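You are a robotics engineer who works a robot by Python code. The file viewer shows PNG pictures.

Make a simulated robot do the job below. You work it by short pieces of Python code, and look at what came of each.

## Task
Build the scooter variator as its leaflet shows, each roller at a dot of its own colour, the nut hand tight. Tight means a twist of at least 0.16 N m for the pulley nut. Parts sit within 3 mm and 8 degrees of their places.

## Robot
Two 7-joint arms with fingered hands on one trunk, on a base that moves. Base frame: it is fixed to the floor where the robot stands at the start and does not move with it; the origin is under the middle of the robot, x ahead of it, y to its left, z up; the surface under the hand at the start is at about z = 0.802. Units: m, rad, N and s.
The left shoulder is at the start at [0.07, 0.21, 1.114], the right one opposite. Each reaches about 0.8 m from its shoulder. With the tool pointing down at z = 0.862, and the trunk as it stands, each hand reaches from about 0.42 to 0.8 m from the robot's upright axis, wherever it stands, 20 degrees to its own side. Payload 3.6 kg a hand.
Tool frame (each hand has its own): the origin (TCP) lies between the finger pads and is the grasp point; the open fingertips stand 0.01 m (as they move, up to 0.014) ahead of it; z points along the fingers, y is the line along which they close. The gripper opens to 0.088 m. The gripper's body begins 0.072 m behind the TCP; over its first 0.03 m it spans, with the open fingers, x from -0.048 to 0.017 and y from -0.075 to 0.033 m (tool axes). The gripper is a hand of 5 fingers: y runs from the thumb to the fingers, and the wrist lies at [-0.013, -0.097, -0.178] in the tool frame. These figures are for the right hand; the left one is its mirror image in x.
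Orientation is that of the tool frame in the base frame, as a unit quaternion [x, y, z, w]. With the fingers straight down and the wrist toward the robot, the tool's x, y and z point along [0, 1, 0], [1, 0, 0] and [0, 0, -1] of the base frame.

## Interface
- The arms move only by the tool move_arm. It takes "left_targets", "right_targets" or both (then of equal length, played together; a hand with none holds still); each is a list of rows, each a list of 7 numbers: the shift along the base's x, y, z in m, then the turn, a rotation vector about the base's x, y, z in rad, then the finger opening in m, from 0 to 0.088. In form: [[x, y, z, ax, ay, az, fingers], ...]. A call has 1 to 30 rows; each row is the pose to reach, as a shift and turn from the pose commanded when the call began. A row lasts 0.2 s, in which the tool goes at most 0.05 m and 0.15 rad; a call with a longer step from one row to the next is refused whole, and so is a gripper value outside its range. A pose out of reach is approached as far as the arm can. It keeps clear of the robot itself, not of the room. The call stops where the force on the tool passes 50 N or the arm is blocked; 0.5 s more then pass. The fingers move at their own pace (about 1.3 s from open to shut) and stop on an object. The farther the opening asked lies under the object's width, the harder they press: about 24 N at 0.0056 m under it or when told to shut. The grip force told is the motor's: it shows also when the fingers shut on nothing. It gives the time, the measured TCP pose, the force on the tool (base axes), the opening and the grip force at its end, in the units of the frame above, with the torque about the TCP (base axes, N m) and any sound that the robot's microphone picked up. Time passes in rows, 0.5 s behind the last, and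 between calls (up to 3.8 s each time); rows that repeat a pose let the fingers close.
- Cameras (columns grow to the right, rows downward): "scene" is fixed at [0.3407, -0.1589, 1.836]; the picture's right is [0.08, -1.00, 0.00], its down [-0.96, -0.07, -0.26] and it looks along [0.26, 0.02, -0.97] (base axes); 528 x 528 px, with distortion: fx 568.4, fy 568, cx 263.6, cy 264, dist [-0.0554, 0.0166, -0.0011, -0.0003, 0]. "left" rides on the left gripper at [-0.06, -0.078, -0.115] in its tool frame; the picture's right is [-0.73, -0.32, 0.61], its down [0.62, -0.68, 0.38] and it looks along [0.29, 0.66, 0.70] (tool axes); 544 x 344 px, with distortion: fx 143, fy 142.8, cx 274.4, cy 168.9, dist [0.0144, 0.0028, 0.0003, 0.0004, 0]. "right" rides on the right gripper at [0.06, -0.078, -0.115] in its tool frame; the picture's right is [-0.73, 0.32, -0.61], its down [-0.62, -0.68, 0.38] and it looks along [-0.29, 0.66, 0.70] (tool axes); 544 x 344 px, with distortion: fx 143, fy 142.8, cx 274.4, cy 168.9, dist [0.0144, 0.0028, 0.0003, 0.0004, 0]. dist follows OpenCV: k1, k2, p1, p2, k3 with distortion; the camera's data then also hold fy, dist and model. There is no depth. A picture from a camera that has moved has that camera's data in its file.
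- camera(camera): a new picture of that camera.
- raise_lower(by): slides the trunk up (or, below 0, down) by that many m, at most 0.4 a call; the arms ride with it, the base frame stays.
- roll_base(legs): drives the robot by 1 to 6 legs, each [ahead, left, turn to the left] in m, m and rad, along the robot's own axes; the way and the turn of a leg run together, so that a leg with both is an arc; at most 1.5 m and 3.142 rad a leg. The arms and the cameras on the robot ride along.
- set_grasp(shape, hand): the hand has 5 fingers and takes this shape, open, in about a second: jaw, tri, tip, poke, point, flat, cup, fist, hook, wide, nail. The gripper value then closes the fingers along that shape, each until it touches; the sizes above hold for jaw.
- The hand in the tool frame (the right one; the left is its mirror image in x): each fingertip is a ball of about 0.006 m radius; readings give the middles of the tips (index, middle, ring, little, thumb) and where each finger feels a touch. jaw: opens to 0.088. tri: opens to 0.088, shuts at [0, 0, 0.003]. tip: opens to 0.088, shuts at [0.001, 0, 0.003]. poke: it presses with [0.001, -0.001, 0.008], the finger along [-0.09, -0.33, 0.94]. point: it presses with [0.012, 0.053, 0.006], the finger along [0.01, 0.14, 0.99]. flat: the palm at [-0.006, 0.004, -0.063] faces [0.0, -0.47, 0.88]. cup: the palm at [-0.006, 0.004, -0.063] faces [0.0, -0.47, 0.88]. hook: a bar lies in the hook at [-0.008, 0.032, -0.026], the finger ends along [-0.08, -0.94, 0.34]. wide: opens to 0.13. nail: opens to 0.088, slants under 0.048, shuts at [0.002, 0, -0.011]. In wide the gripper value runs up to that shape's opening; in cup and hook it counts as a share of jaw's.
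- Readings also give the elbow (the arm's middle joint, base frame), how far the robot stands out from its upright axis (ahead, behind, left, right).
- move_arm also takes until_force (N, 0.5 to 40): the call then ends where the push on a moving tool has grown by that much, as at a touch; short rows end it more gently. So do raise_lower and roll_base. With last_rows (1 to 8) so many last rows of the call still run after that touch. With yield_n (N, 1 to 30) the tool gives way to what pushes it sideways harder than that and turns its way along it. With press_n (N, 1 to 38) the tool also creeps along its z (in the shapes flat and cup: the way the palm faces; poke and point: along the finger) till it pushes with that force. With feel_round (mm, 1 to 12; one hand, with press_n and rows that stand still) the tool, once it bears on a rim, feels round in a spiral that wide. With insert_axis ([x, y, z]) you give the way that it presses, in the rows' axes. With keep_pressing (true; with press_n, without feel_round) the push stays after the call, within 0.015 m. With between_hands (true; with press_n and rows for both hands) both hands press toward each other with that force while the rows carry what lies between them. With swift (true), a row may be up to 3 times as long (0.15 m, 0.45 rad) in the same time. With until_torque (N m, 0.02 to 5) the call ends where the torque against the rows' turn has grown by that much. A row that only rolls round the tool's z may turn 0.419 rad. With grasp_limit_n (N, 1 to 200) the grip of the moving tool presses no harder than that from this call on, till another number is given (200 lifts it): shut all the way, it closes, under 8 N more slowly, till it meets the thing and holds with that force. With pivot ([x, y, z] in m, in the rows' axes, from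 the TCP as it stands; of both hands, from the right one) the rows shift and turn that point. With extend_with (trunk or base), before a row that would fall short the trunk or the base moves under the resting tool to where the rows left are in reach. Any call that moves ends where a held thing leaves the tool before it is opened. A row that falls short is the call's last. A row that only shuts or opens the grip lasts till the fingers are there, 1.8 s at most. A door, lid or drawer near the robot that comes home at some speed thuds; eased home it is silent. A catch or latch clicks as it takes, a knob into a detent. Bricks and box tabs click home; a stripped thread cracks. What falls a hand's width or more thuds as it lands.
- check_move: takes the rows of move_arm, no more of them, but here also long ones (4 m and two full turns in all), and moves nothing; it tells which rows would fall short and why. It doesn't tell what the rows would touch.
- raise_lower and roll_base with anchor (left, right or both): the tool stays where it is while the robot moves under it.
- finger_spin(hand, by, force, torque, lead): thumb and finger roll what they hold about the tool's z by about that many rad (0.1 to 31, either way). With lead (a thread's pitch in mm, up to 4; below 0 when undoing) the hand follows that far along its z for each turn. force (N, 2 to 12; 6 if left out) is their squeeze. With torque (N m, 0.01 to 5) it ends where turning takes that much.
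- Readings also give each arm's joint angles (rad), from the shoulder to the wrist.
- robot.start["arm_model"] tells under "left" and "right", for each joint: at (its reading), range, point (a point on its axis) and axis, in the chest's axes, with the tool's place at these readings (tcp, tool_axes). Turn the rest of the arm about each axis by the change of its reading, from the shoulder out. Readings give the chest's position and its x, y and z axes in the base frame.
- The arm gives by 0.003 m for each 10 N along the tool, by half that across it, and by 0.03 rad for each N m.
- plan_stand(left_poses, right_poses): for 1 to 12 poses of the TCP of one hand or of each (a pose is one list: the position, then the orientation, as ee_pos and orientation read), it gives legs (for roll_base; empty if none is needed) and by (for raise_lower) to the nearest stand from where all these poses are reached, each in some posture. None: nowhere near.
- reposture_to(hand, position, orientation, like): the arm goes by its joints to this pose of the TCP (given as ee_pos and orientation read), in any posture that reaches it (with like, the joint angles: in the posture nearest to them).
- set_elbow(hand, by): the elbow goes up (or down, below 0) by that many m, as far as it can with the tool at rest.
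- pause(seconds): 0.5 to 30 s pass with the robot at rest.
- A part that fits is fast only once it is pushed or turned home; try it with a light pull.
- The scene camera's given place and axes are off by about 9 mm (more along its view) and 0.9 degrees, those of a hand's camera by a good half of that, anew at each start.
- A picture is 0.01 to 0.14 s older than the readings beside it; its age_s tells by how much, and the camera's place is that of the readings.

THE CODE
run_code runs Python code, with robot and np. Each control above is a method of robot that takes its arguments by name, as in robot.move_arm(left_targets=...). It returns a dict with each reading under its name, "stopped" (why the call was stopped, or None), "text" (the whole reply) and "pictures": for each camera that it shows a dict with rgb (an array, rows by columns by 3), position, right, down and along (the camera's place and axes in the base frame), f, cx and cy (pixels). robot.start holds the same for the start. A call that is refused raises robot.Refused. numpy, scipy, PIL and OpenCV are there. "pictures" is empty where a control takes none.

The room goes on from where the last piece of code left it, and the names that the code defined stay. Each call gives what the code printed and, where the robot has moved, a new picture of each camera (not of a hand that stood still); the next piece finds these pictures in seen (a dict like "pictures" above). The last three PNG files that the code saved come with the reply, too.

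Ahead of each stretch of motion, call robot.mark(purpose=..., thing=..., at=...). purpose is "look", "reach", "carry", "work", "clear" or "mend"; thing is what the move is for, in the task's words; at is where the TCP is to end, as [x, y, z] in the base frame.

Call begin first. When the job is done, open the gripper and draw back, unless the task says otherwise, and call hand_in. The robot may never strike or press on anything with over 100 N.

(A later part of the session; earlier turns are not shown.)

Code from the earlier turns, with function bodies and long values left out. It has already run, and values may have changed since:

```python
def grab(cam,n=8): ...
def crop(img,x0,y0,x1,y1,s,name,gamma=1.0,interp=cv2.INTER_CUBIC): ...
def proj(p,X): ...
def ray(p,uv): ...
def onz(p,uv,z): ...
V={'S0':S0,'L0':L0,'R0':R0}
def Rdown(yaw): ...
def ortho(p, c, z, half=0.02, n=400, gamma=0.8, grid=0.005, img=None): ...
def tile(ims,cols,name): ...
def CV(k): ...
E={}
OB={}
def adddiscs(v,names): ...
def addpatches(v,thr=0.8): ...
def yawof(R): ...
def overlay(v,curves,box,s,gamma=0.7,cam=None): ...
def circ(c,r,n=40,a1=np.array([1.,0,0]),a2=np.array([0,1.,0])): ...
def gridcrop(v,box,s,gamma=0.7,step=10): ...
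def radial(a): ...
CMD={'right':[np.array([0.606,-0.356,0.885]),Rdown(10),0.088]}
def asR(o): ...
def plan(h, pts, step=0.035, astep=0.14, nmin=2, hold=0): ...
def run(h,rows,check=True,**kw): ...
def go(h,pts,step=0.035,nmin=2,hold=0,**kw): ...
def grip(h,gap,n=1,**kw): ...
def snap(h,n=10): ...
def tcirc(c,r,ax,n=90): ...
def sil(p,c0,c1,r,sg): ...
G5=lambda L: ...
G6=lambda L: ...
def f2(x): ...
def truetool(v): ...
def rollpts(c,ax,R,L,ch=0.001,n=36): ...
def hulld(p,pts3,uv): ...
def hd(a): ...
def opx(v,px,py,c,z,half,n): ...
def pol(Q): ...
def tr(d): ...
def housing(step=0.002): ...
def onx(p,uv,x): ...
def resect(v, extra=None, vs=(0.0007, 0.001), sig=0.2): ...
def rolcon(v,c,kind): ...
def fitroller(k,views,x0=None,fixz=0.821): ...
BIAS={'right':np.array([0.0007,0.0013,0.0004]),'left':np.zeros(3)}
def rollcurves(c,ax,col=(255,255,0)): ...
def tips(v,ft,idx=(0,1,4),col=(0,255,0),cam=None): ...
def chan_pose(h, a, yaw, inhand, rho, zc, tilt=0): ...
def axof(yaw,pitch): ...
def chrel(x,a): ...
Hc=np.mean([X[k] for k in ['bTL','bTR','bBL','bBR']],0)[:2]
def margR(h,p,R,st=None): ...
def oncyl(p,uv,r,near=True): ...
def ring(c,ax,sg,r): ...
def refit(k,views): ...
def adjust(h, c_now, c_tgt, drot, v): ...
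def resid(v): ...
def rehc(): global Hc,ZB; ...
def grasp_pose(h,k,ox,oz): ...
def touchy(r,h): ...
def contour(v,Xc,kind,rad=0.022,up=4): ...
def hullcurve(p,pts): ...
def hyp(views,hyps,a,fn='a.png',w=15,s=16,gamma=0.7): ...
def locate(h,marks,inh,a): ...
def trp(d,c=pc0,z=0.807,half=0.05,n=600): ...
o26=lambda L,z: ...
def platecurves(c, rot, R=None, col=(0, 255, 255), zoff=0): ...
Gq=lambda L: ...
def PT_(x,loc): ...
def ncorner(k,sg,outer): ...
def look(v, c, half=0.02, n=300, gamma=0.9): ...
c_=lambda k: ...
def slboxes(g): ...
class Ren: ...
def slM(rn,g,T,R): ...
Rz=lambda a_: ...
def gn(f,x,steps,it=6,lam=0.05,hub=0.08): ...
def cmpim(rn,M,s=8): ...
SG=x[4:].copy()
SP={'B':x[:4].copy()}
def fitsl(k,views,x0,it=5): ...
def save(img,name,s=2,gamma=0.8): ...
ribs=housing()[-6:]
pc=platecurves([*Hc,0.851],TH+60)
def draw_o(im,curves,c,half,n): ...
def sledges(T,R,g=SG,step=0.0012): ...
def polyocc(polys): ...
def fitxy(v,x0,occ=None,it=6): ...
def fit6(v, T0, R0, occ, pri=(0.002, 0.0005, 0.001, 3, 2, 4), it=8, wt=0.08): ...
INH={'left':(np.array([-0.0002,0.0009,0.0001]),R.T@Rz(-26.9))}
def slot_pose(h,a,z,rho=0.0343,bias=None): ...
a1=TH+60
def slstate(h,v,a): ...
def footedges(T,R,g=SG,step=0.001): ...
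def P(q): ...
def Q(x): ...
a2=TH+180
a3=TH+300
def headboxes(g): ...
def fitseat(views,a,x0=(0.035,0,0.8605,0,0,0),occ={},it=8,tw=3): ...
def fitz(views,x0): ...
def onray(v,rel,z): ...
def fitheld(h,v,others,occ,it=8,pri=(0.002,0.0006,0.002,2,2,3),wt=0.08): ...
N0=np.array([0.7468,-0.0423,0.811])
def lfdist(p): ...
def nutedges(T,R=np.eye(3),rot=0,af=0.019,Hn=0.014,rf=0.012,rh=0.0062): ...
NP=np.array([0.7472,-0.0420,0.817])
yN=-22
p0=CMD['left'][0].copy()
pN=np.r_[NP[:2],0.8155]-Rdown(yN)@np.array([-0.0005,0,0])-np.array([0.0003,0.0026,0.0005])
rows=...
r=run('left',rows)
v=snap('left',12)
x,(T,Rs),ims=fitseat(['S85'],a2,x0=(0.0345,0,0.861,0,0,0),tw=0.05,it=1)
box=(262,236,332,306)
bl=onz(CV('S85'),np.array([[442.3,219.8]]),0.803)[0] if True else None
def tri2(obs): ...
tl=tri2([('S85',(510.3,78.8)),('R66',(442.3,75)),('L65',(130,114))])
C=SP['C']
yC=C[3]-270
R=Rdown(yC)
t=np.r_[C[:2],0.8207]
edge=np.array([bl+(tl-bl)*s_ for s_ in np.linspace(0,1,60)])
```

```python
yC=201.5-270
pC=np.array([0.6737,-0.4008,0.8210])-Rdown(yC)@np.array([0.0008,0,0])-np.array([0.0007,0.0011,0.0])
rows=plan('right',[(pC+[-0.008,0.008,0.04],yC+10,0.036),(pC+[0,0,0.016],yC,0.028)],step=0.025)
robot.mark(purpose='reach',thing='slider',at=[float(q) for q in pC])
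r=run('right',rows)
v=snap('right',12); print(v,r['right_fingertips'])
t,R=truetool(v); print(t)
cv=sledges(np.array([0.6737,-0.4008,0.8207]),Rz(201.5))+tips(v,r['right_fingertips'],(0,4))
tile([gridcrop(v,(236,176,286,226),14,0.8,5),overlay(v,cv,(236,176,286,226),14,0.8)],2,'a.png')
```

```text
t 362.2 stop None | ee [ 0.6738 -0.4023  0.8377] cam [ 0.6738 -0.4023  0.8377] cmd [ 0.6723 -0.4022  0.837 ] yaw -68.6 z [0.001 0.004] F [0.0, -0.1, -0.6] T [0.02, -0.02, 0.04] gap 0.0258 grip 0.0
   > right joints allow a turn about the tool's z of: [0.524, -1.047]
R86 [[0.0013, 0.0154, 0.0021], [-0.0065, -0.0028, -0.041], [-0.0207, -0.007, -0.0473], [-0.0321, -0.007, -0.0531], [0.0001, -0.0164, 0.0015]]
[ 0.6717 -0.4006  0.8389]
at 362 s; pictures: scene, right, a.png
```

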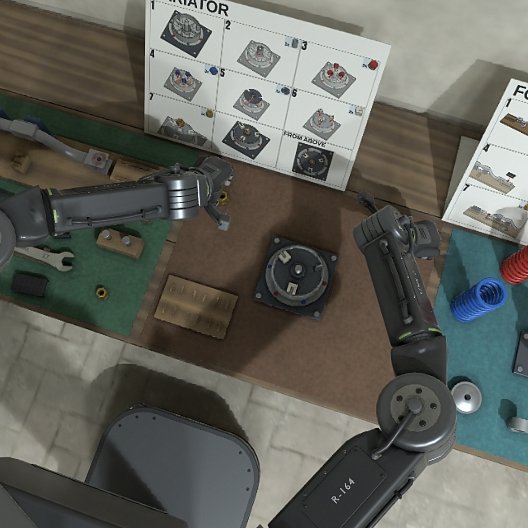

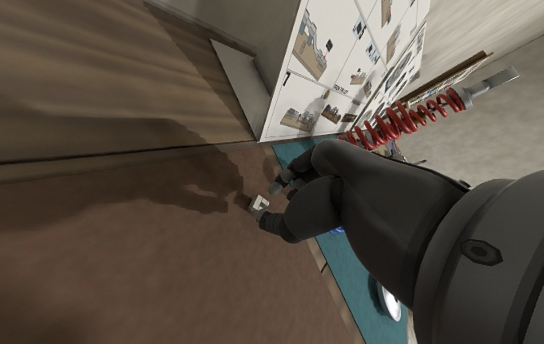

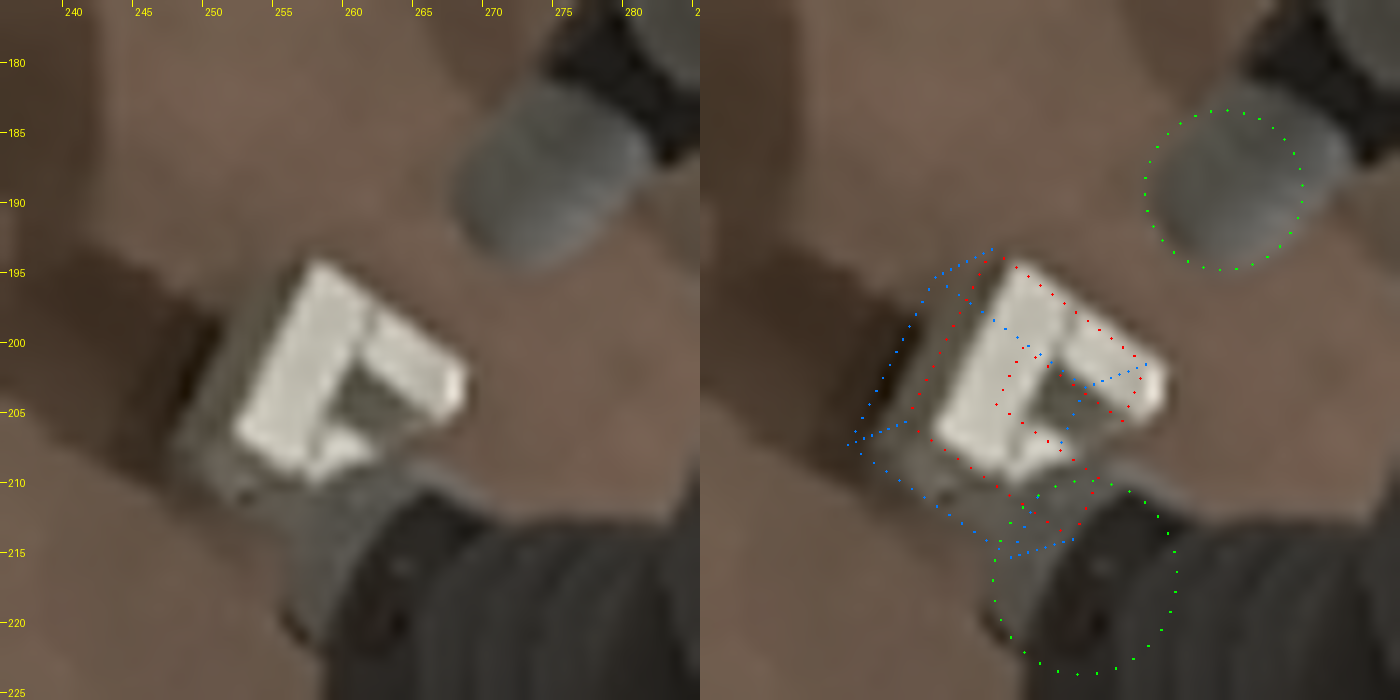

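```python
occ=polyocc([[(254,214),(258,210.5),(263,208.8),(266,208.3),(271,212),(290,212),(290,230),(252,230)],[(267,186),(275,178),(290,178),(290,192),(272,195.5),(267.5,192)]])
x,rms,sd,rn=fitxy(v,np.array([0.6722,-0.4012,0.8207,201.5]),occ); print(x,rms)
t,R=truetool(v); rel=R.T@(np.r_[x[:2],0.8207]-t); print(rel,yawof(R))
print(onray(v,rel,0.0165))
tile(cmpim(rn,slM(rn,SG,np.r_[x[:2],0.8207],Rz(x[2])),12),2,'b.png')
v2=snap('right',12); print(v2, truetool(v2)[0]); x2=fitxy(v2,np.array([0.6722,-0.4012,0.8207,201.5]),occ)[0]; t,R=truetool(v2); print(x2,R.T@(np.r_[x2[:2],0.8207]-t))
```

```text
[  0.6719  -0.4023 201.8011] 0.07595489167109887
[-0.0005  0.0018  0.0182] -68.55728554235883
[0.0003 0.0008 0.0165]
R87 [ 0.6717 -0.4006  0.8389]
[  0.6719  -0.4023 201.7883] [-0.0005  0.0018  0.0182]
at 362 s; pictures: b.png
```

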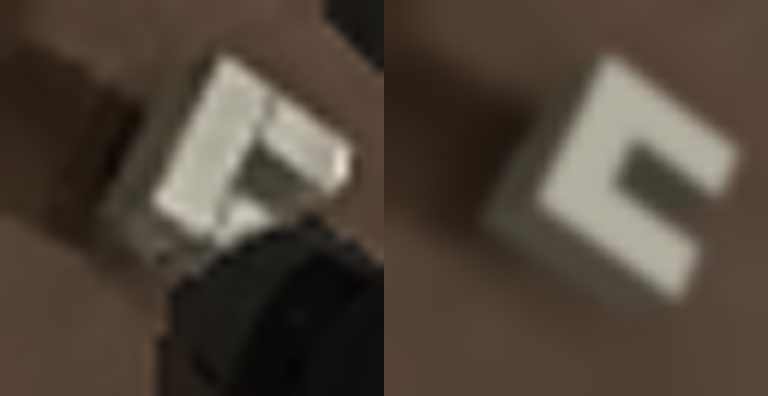

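```python
p0=CMD['right'][0].copy(); yC=201.7-270
p1=p0+Rdown(yC)@np.array([-0.0002,0.0007,0.0165])
r=go('right',[(p1,yC,0.025)],step=0.008,until_force=3)
if r['stopped'] is None:
    r=grip('right',0.0,grasp_limit_n=7)
print(r['right_fingertips'])
v=snap('right',12); print(v)
t,R=truetool(v); print(t)
T_=t+R@np.array([0.0005,0,0.0002])
cv=sledges(T_,Rz(201.7))+footedges(T_,Rz(201.7))
tile([gridcrop(v,(248,180,288,220),18,0.8,5),overlay(v,cv,(248,180,288,220),18,0.8)],2,'a.png')
```

```text
t 363.4 stop None | ee [ 0.6732 -0.4024  0.8218] cam [ 0.6732 -0.4024  0.8218] cmd [ 0.6723 -0.4029  0.8205] yaw -68.6 z [0.002 0.002] F [-0.2, -0.6, 0.5] T [-0.01, 0.03, 0.0] gap 0.0263 grip 0.0
   > right joints allow a turn about the tool's z of: [0.524, -1.047]
t 365.1 stop None | ee [ 0.673  -0.4024  0.8218] cam [ 0.673  -0.4024  0.8218] cmd [ 0.6723 -0.4029  0.8205] yaw -68.6 z [0.002 0.002] F [-0.1, 0.4, 0.5] T [-0.02, 0.02, 0.0] gap 0.0123 grip 7.0
   > right_mean force: [-0.21, -0.05, -0.01]
   > right_touch: [[0.0009, 0.0091, 0.0032], -, -, -, [0.0004, -0.0078, 0.0015]]
   > right joints allow a turn about the tool's z of: [0.524, -1.047]
[[0.0009, 0.0132, 0.0023], [-0.0071, -0.0029, -0.046], [-0.0205, -0.0061, -0.0509], [-0.0297, -0.007, -0.0556], [0.0006, -0.0114, 0.0027]]
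R88
[ 0.6732 -0.4006  0.8209]
at 365 s; pictures: scene, right, a.png
```

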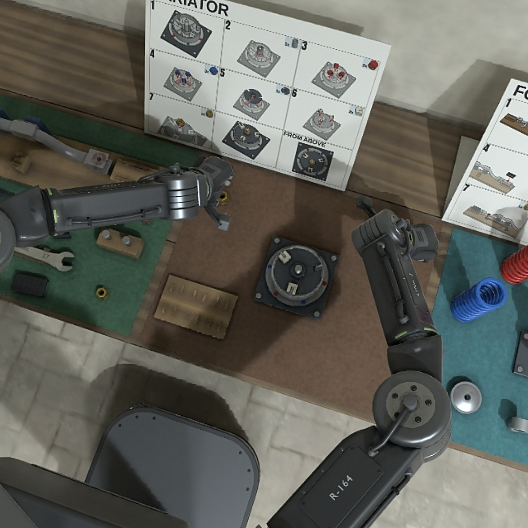

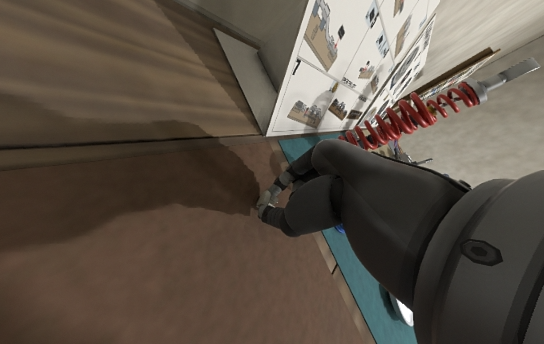

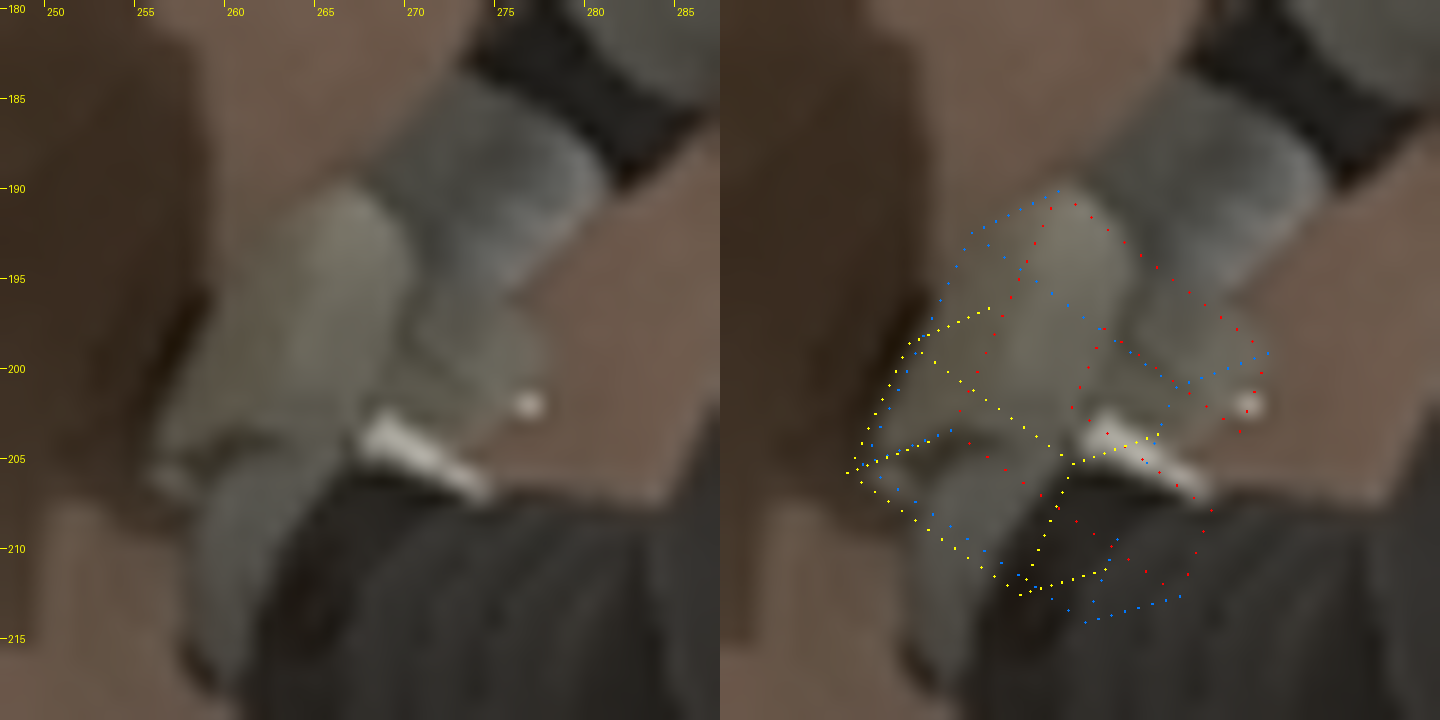

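```python
t,R=truetool('R88')
INH['right']=(np.array([0.0003,0.0006,0.0002]),R.T@Rz(201.7))
RH=Rdown(yawof(Rz(a3)@INH['right'][1].T))
pH=np.r_[Hc,0.8835]+0.0349*radial(a3)[0]-RH@INH['right'][0]-BIAS['right']
print(pH,yawof(RH))
p0=CMD['right'][0].copy()
rows=plan('right',[(p0+[0,0.001,0.018],yC,0.0),(np.array([0.648,-0.33,0.886]),-28,0.0),(pH+[0.007,-0.018,0.006],9,0.0),(pH,RH,0.0)],step=0.03)
robot.mark(purpose='carry',thing='slider',at=[float(q) for q in pH-[0,0,0.0225]])
r=run('right',rows)
v=snap('right',12); print(v,r['right_fingertips'])
save(V[v]['rgb'],'a.png',2)
print(addpatches(v)); adddiscs(v,'bBL bTL dL dF dFL'); print(resect(v),resid(v))
T,Rs=slstate('right',v,a3)
cv=sledges(T,Rs)+footedges(T,Rs)+ribs+pc
tile([gridcrop(v,(240,180,288,220),15,0.8,5),overlay(v,cv,(240,180,288,220),15,0.8)],2,'b.png')
```

```text
[ 0.6094 -0.2319  0.8835] 17.144473936621146
t 368.9 stop None | ee [ 0.6091 -0.2312  0.8827] cam [ 0.6091 -0.2312  0.8827] cmd [ 0.6094 -0.2319  0.8835] yaw 17.0 z [ 0.004 -0.001] F [-0.1, -0.3, 0.7] T [0.02, 0.01, 0.0] gap 0.0123 grip 6.4
   > right_touch: [[0.0001, 0.0089, 0.003], -, -, -, [0.0012, -0.0065, 0.0032]]
   > right joints allow a turn about the tool's z of: [2.094, -1.396]
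R89 [[0.0009, 0.0132, 0.0023], [-0.0066, -0.0019, -0.0492], [-0.0211, -0.0037, -0.0554], [-0.0315, -0.0058, -0.059], [0.001, -0.0106, 0.0021]]
['lf2', 'lf4', 'lf5', 'lf7', 'lf8', 'lf9', 'lf10', 'lf11', 'lf14', 'lf15']
(15, array([-0.4, -0.5,  0.3, -0.2, -0.8, -0.2]), np.float64(0.52)) {'bTL': (0.01, 0.63), 'bBL': (-0.05, 0.04), 'dL': (2.27, 1.54), 'dF': (-0.18, -0.13), 'dFL': (-0.1, -0.15)}
top rho 34.30 tan -0.28 z 0.8840 | foot rho 34.36 tan -0.19 z 0.8666 | heading err -0.1
at 369 s; pictures: scene, right, a.png, b.png
```

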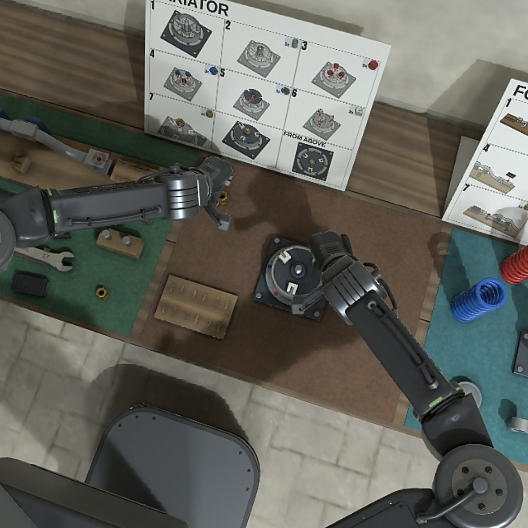

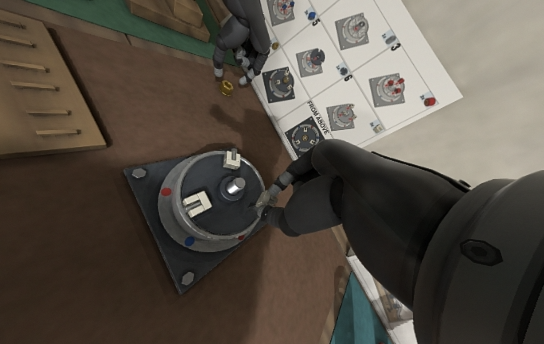

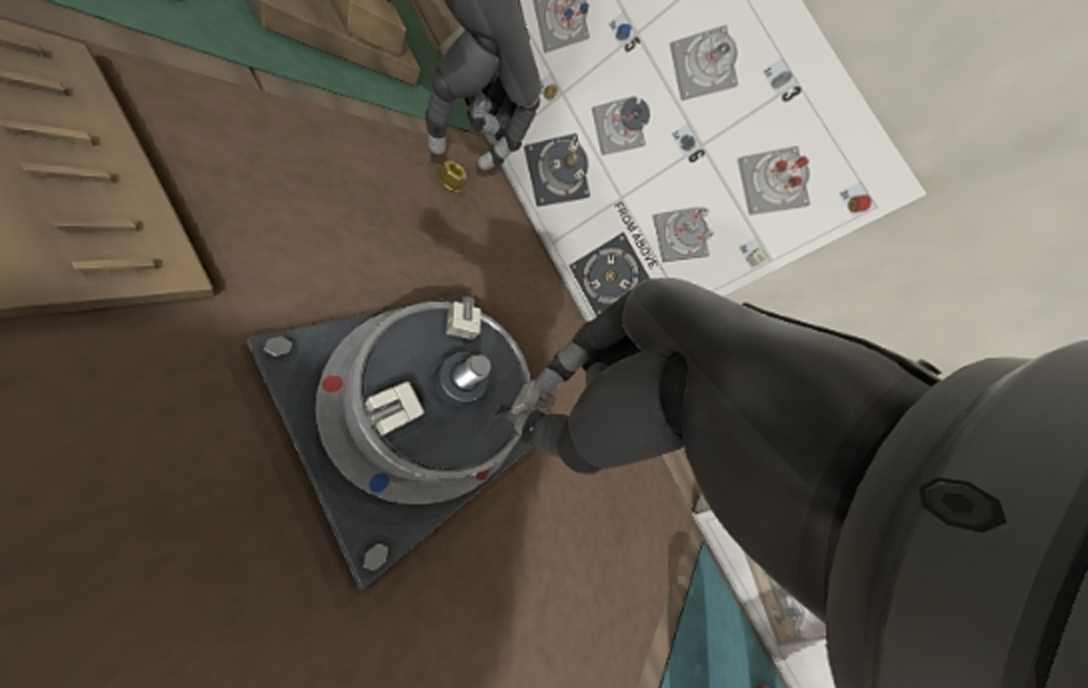

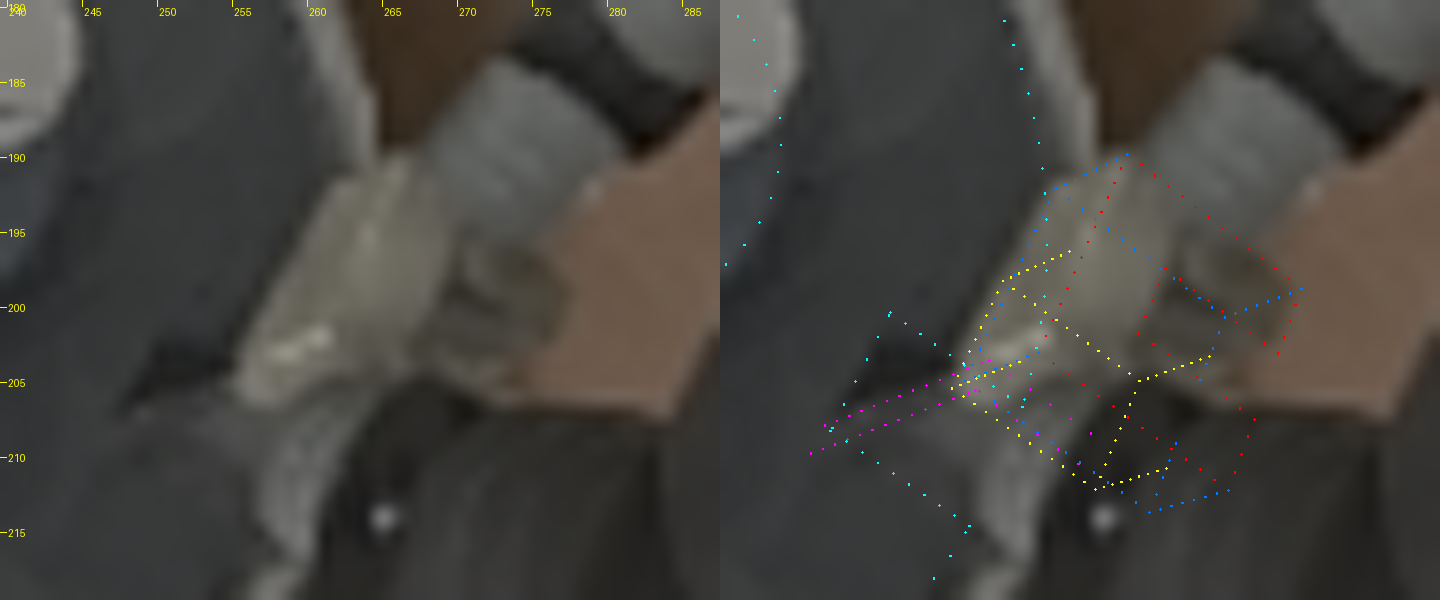

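```python
v='R89'
for k in ('dL','bTL'): OB[k].pop(v,None)
adddiscs(v,'bBR'); print(resect(v),resid(v))
occ89=polyocc([[(255,207.5),(259,205.5),(266,204.7),(270,205),(273,207),(290,207),(290,230),(252,230)],[(266.5,188.5),(273,180),(290,178),(290,192),(276,195),(270,196.5),(269.5,193)]])
oldR=INH['right']
INH['right']=(np.array([0.0005,0.0011,0.0003]),oldR[1])
new,ims=fitheld('right',v,[],{v:occ89},pri=(0.002,0.0003,0.002,2,2,3)); INH['right']=new; T,Rs=slstate('right',v,a3); print(new[0])
cv=sledges(T,Rs)+footedges(T,Rs)+ribs+pc+housing()[3:4]
tile([gridcrop(v,(175,140,290,240),6,0.6,10),overlay(v,cv,(175,140,290,240),6,0.6)],2,'a.png')
tile(ims,2,'b.png')
for a_ in (a1,a2): fitseat([v,'S85'],a_,x0=(0.0345,0,0.861,0,0,0),tw=0.05)
```

```text
(14, array([-0.4, -0.4,  0.4,  0. , -0.6, -0.4]), np.float64(0.06)) {'bBL': (0.08, 0.17), 'bBR': (-0.09, 0.04), 'dF': (-0.07, -0.06), 'dFL': (0.01, -0.04)}
[-0.76 -0.15 -0.84  1.03  5.52 -6.05] 0.078 [0.23 0.25 0.48 1.01 0.72 0.87]
top rho 34.76 tan 0.07 z 0.8848 | foot rho 33.14 tan -0.24 z 0.8674 | heading err 5.9
[-0.0003  0.0009 -0.0005]
[34.2356  0.1254  0.8608 -0.0014  0.0012 -1.2386] 0.076
[34.8327  0.2395  0.8632  0.1324  0.0156  0.624 ] 0.089
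at 369 s; pictures: a.png, b.png
```

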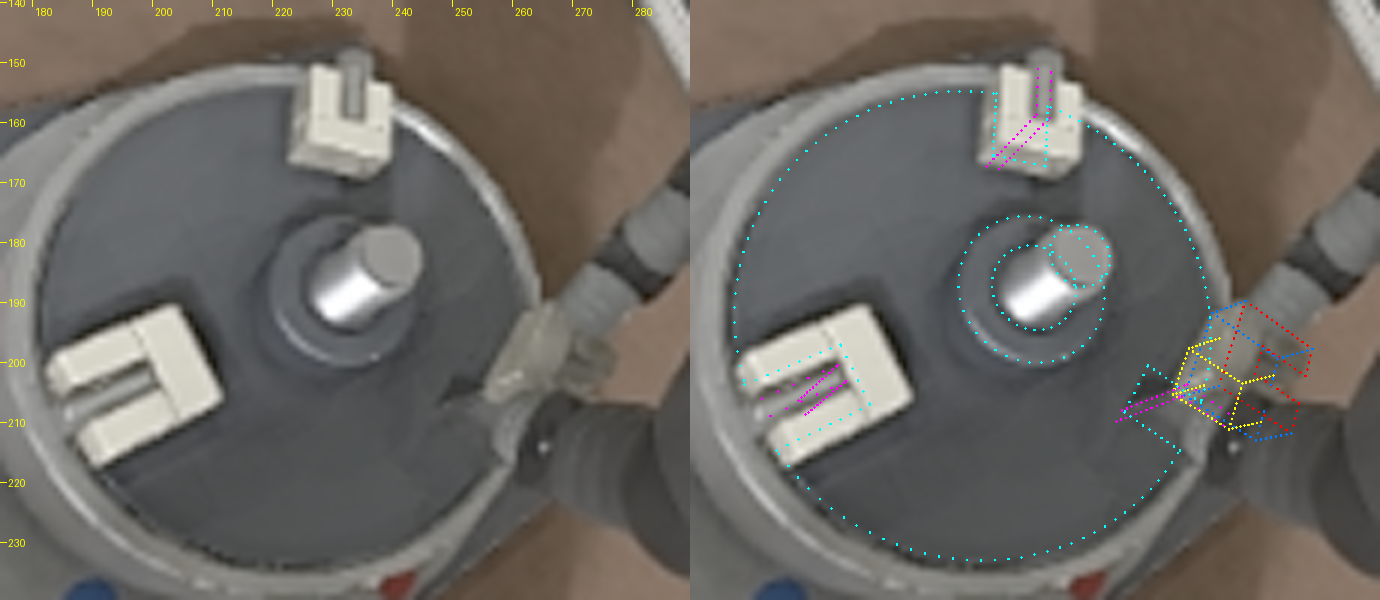

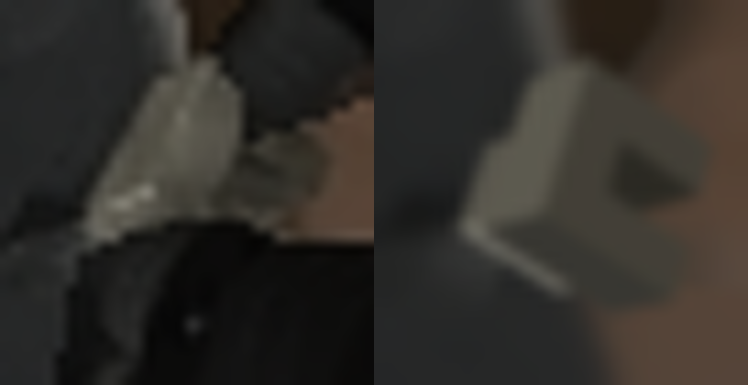

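```python
INH['right']=(np.array([0.0006,0.0009,0.0003]),oldR[1])
slstate('right','R89',a3)
er,et=radial(a3)
p1=CMD['right'][0]+0.0009*er+[0,0,-0.004]
r=go('right',[(p1,CMD['right'][1],0.0)],step=0.004,until_force=2.5)
v=snap('right',14); print(v,r['right_fingertips'])
addpatches(v); adddiscs(v,'bBL bBR dF dFL'); print(resect(v))
T,Rs=slstate('right',v,a3)
cv=sledges(T,Rs)+footedges(T,Rs)+ribs+pc
tile([gridcrop(v,(240,180,288,220),15,0.6,5),overlay(v,cv,(240,180,288,220),15,0.6)],2,'b.png')
```

```text
top rho 33.90 tan 0.02 z 0.8839 | foot rho 33.95 tan 0.11 z 0.8665 | heading err -0.1
t 369.9 stop None | ee [ 0.6108 -0.2329  0.8801] cam [ 0.6108 -0.2329  0.8801] cmd [ 0.6097 -0.2328  0.8795] yaw 17.0 z [ 0.004 -0.001] F [-0.8, 0.5, 0.4] T [0.0, -0.01, 0.0] gap 0.0123 grip 6.5
   > right_touch: [[0.0005, 0.0093, 0.003], -, -, -, [0.0008, -0.0079, 0.0032]]
   > right joints allow a turn about the tool's z of: [2.094, -1.396]
R90 [[-0.0003, 0.0125, 0.0026], [-0.0066, -0.0019, -0.0492], [-0.0211, -0.0037, -0.0554], [-0.0315, -0.0058, -0.059], [0.001, -0.0106, 0.0021]]
(14, array([ 0.2,  0.4, -0.1,  0.5, -0. ,  1.5]), np.float64(0.07))
top rho 34.89 tan 0.49 z 0.8801 | foot rho 34.96 tan 0.58 z 0.8627 | heading err -0.2
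at 370 s; pictures: scene, right, b.png
```

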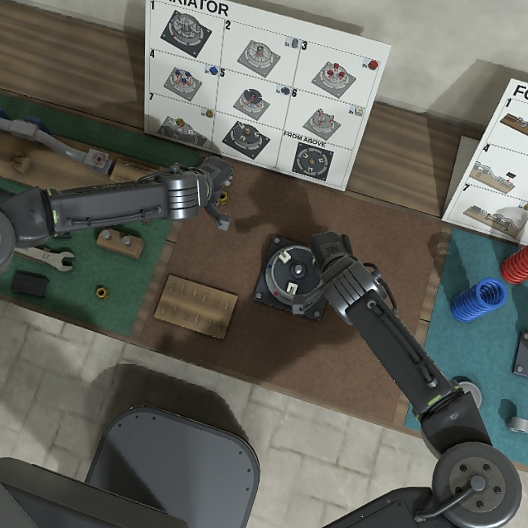

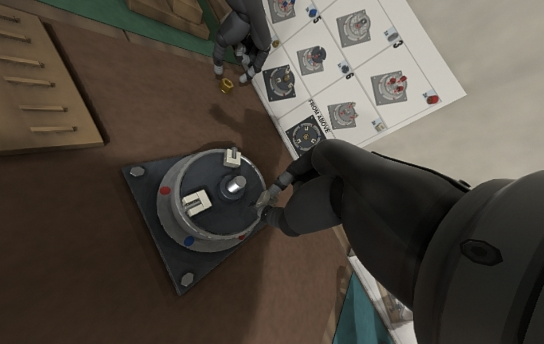

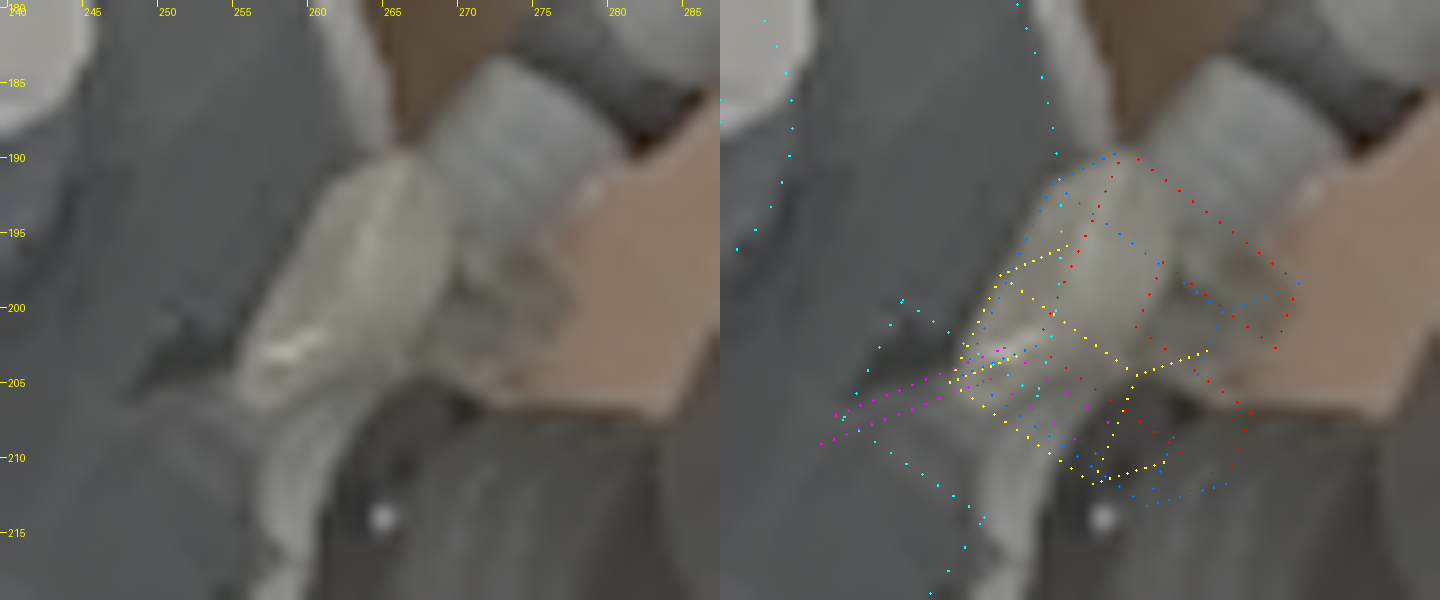

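```python
d=-0.0003*et
zs=[-0.001,-0.0025,-0.0043,-0.007,-0.0095,-0.011,-0.0125,-0.0143,-0.0163,-0.018,-0.0191]
rows=[[d[0],d[1],z,0,0,0,0.0] for z in zs]
pS=CMD['right'][0].copy()
r=run('right',rows,until_force=2.5)
v=snap('right',14); print(v,r['right_fingertips'])
addpatches(v); adddiscs(v,'bBL bBR dF dFL'); print(resect(v))
T,Rs=slstate('right',v,a3)
cv=sledges(T,Rs)+ribs+pc
tile([gridcrop(v,(175,130,290,240),6,0.6,10),overlay(v,cv,(175,130,290,240),6,0.6)],2,'a.png')
```

```text
t 371.3 stop stopped in row 4 (right hand): the force on the tool changed by as much as was asked; the commanded pose now lies on the row's line, as far along as the tool got | ee [ 0.6106 -0.2332  0.8798] cam [ 0.6106 -0.2332  0.8798] cmd [ 0.6094 -0.2329  0.8604] yaw 17.0 z [ 0.004 -0.001] F [0.2, 0.5, 1.0] T [0.0, 0.02, 0.01] gap 0.013 grip 7.2
   > right_touch: [[0.0003, 0.0087, 0.0026], -, -, -, [0.0014, -0.0069, 0.002]]
   > right joints allow a turn about the tool's z of: [2.094, -1.396]
   > stopped in row 4 (right hand): the force on the tool changed by as much as was asked; the commanded pose now lies on the row's line, as far along as the tool got
R91 [[-0.0003, 0.0132, 0.003], [-0.0066, -0.0019, -0.0492], [-0.0211, -0.0037, -0.0554], [-0.0315, -0.0058, -0.059], [0.001, -0.0106, 0.0021]]
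(14, array([ 0.1,  0.3, -0. ,  0.5,  0.2,  1.5]), np.float64(0.07))
top rho 35.17 tan 0.07 z 0.8799 | foot rho 35.24 tan 0.15 z 0.8625 | heading err -0.2
at 371 s; pictures: scene, a.png
```

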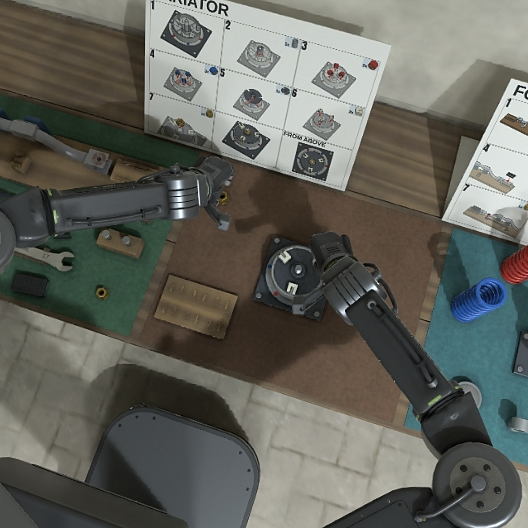

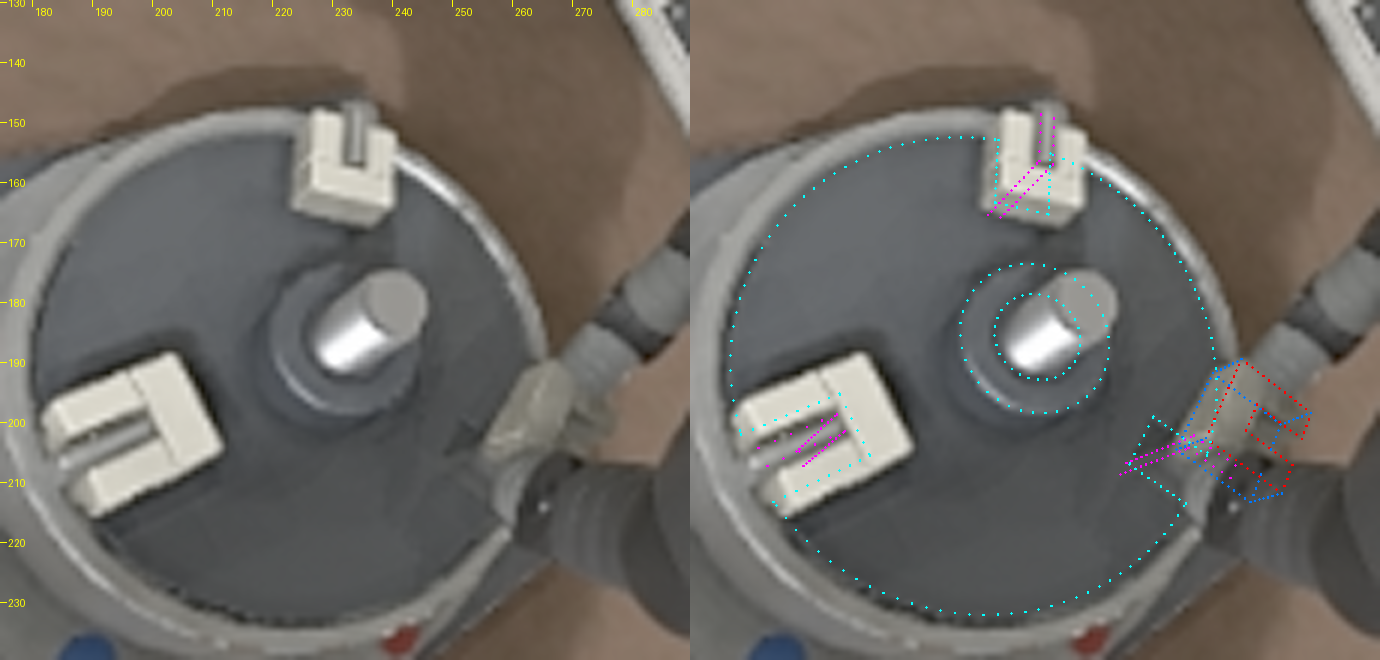

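```python
tile([gridcrop(q,(244,184,284,216),18,0.6,5) for q in ('R90','R91')],2,'a.png')
a=V['R90']['f32'][180:220,244:284].mean(-1)*1.8; b=V['R91']['f32'][180:220,244:284].mean(-1)*1.8
save(np.stack([a,b,b],-1),'c.png',18,1.0)
```

```text
at 371 s; pictures: a.png, c.png
```

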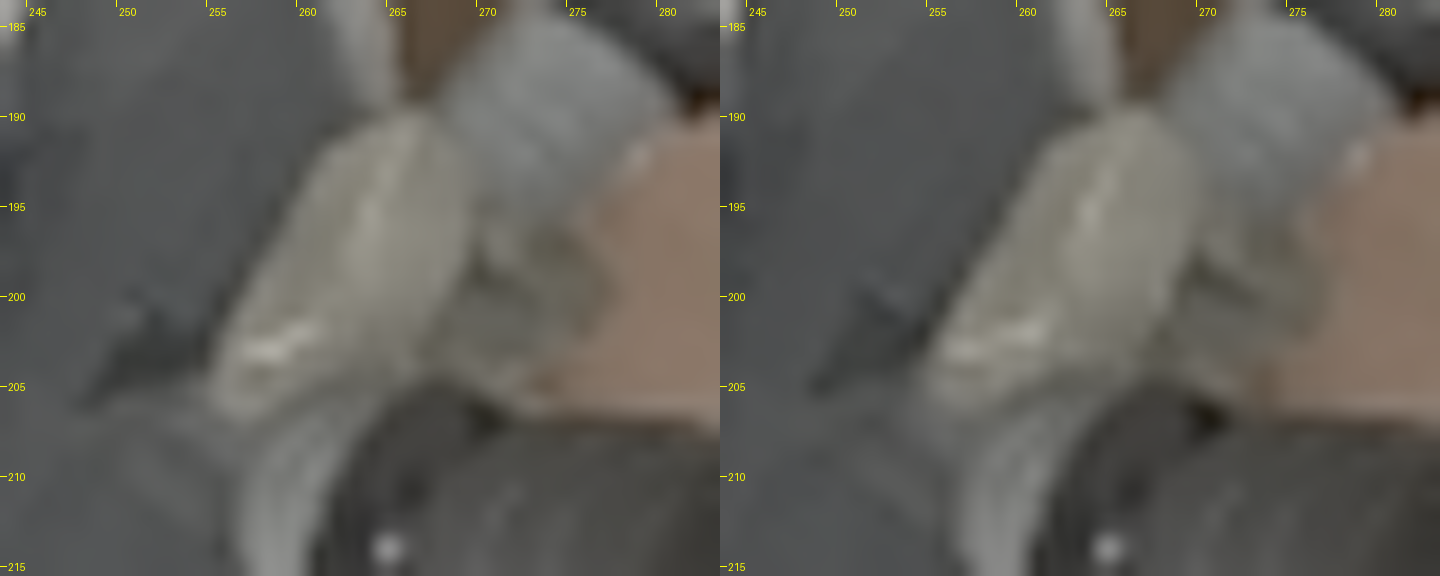

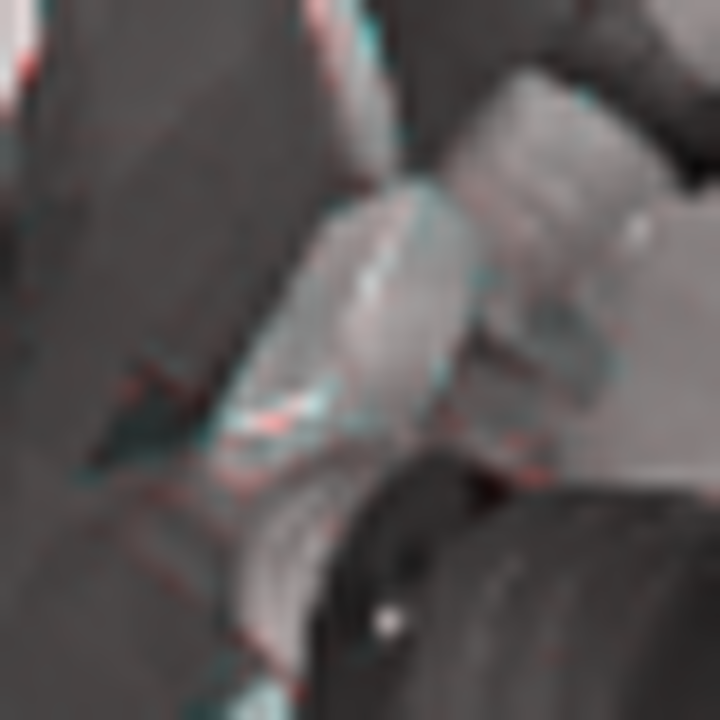

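```python
CMD['right'][0][2]=0.8790
d=-0.0007*er
rows=[[*(d*f)[:2],z,0,0,0,0.0] for f,z in [(0.5,0.0008),(1,0.0007),(1,-0.0003),(1,-0.0016),(1,-0.0035),(1,-0.0062),(1,-0.009),(1,-0.0105),(1,-0.012),(1,-0.0138),(1,-0.0158),(1,-0.0175),(1,-0.0186)]]
pS=CMD['right'][0].copy()
robot.mark(purpose='mend',thing='slider',at=[float(q) for q in pS+d+[0,0,-0.0186]])
r=run('right',rows,until_force=2.5)
v=snap('right',14); print(v,r['right_fingertips'])
addpatches(v); adddiscs(v,'bBL bBR dF dFL'); print(resect(v))
T,Rs=slstate('right',v,a3)
cv=sledges(T,Rs)+ribs+pc
tile([gridcrop(v,(175,130,290,240),6,0.6,10),overlay(v,cv,(175,130,290,240),6,0.6)],2,'a.png')
```

```text
t 374.6 stop None | ee [ 0.6086 -0.2305  0.8599] cam [ 0.6086 -0.2305  0.8599] cmd [ 0.6092 -0.2322  0.8604] yaw 17.0 z [ 0.004 -0.001] F [-1.0, -0.4, 0.4] T [0.01, 0.02, -0.01] gap 0.0129 grip 6.9
   > right_touch: [[0.0011, 0.0086, 0.0032], -, -, -, [0.0008, -0.0066, 0.0029]]
   > right joints allow a turn about the tool's z of: [2.094, 0.0]
R92 [[0.0014, 0.013, 0.0025], [-0.0066, -0.0019, -0.0492], [-0.0211, -0.0037, -0.0554], [-0.0315, -0.0058, -0.059], [0.001, -0.0106, 0.0021]]
(13, array([-0.5,  1.2, -0.6,  0.9,  0.6,  0.1]), np.float64(0.07))
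top rho 33.52 tan -0.42 z 0.8610 | foot rho 33.58 tan -0.33 z 0.8436 | heading err -0.1
at 375 s; pictures: scene, right, a.png
```

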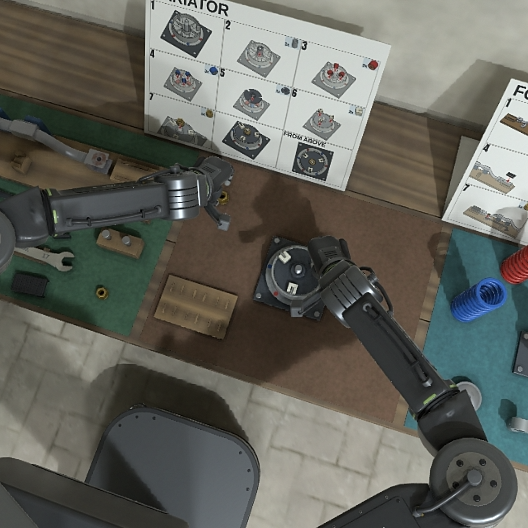

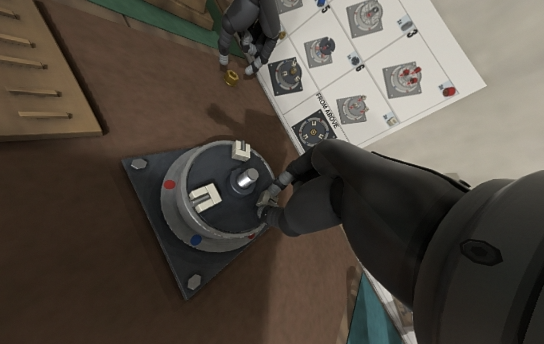

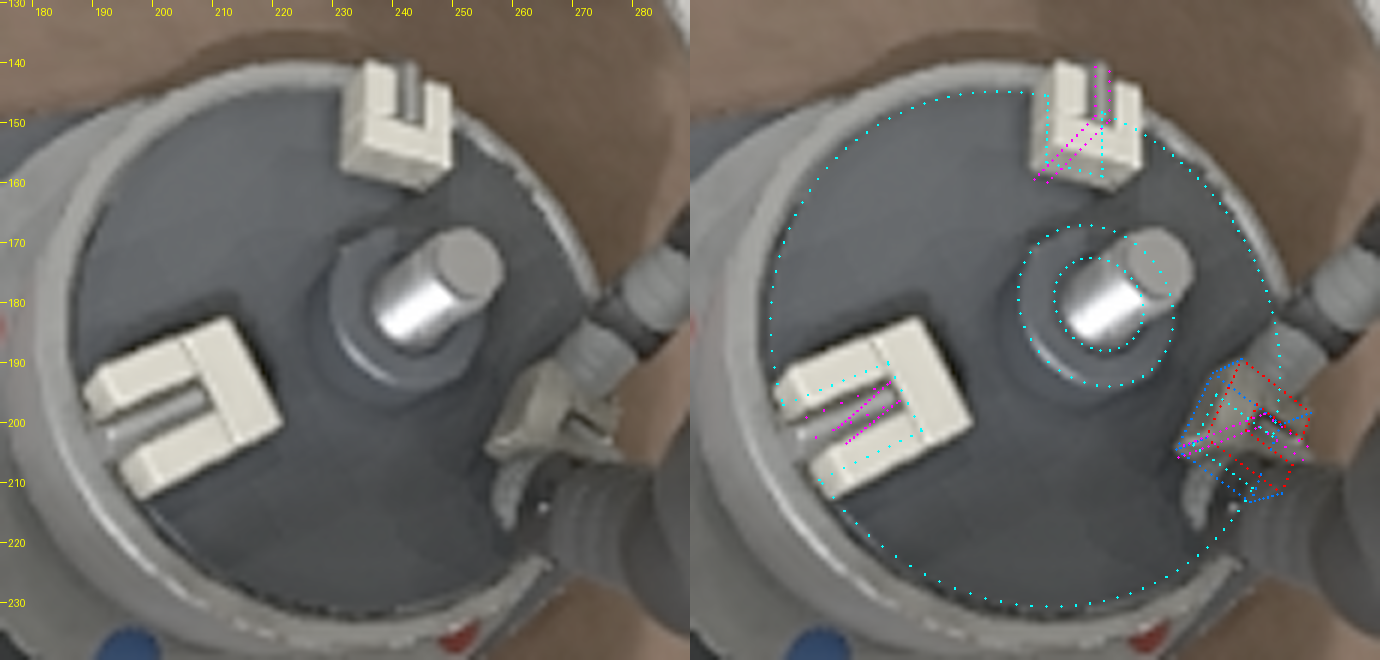

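```python
p0=CMD['right'][0].copy(); pW=np.array([0.655,-0.345,0.885])
robot.mark(purpose='clear',thing='slider',at=[float(q) for q in pW])
r=grip('right',0.023)
print(r['right_fingertips'])
r=go('right',[(p0+[0,0,0.018],CMD['right'][1],0.026),(p0+[0.012,-0.035,0.034],21,0.05),(pW,30,0.088)],step=0.025)
v=snap('right',14); print(v)
save(V[v]['rgb'],'a.png',2)
print(addpatches(v)); adddiscs(v,'bBL bBR bTR dF dR'); print(resect(v),resid(v))
V['S93']=grab('scene',10); E['S93']=E['S77']
uv=proj(CV(v),np.r_[Hc,0.855])[0]; print(uv); bx_=(int(uv[0])-55,int(uv[1])-45,int(uv[0])+55,int(uv[1])+45)
cv=[]
for a_ in (a1,a2,a3): cv+=sledges(np.r_[Hc,0.8605]+0.0345*radial(a_)[0],Rz(a_))
tile([gridcrop(v,bx_,7,0.7,10),overlay(v,cv+pc,bx_,7,0.7)],2,'b.png')
```

```text
t 376.2 stop None | ee [ 0.6086 -0.2304  0.8599] cam [ 0.6086 -0.2304  0.8599] cmd [ 0.6092 -0.2322  0.8604] yaw 17.0 z [ 0.004 -0.001] F [1.1, 0.1, -0.7] T [-0.01, -0.01, 0.03] gap 0.0224 grip 0.0
   > right_mean force: [0.14, 0.0, 0.03]
   > right joints allow a turn about the tool's z of: [2.094, 0.0]
[[0.0, 0.0183, 0.0028], [-0.0072, -0.0024, -0.0398], [-0.02, -0.0072, -0.0477], [-0.0302, -0.0069, -0.0527], [0.0007, -0.0172, 0.0028]]
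t 378.4 stop None | ee [ 0.6552 -0.3448  0.8849] cam [ 0.6552 -0.3448  0.8849] cmd [ 0.655 -0.345  0.885] yaw 30.0 z [0.003 0.005] F [-0.9, -0.4, 0.1] T [0.0, 0.02, -0.02] gap 0.0754 grip 0.0
   > right joints allow a turn about the tool's z of: [2.269, -0.698]
R93
['lf2', 'lf4', 'lf5', 'lf7', 'lf8', 'lf9', 'lf10', 'lf11', 'lf13', 'lf15']
(13, array([-0.5, -0.8,  0.3,  0.4, -0.6, -0.9]), np.float64(0.08)) {'bTR': (-0.2, 0.07), 'dF': (0.07, 0.07), 'dR': (-0.17, -0.06)}
[134.8178  92.5075]
at 395 s; pictures: scene, right, a.png, b.png
```

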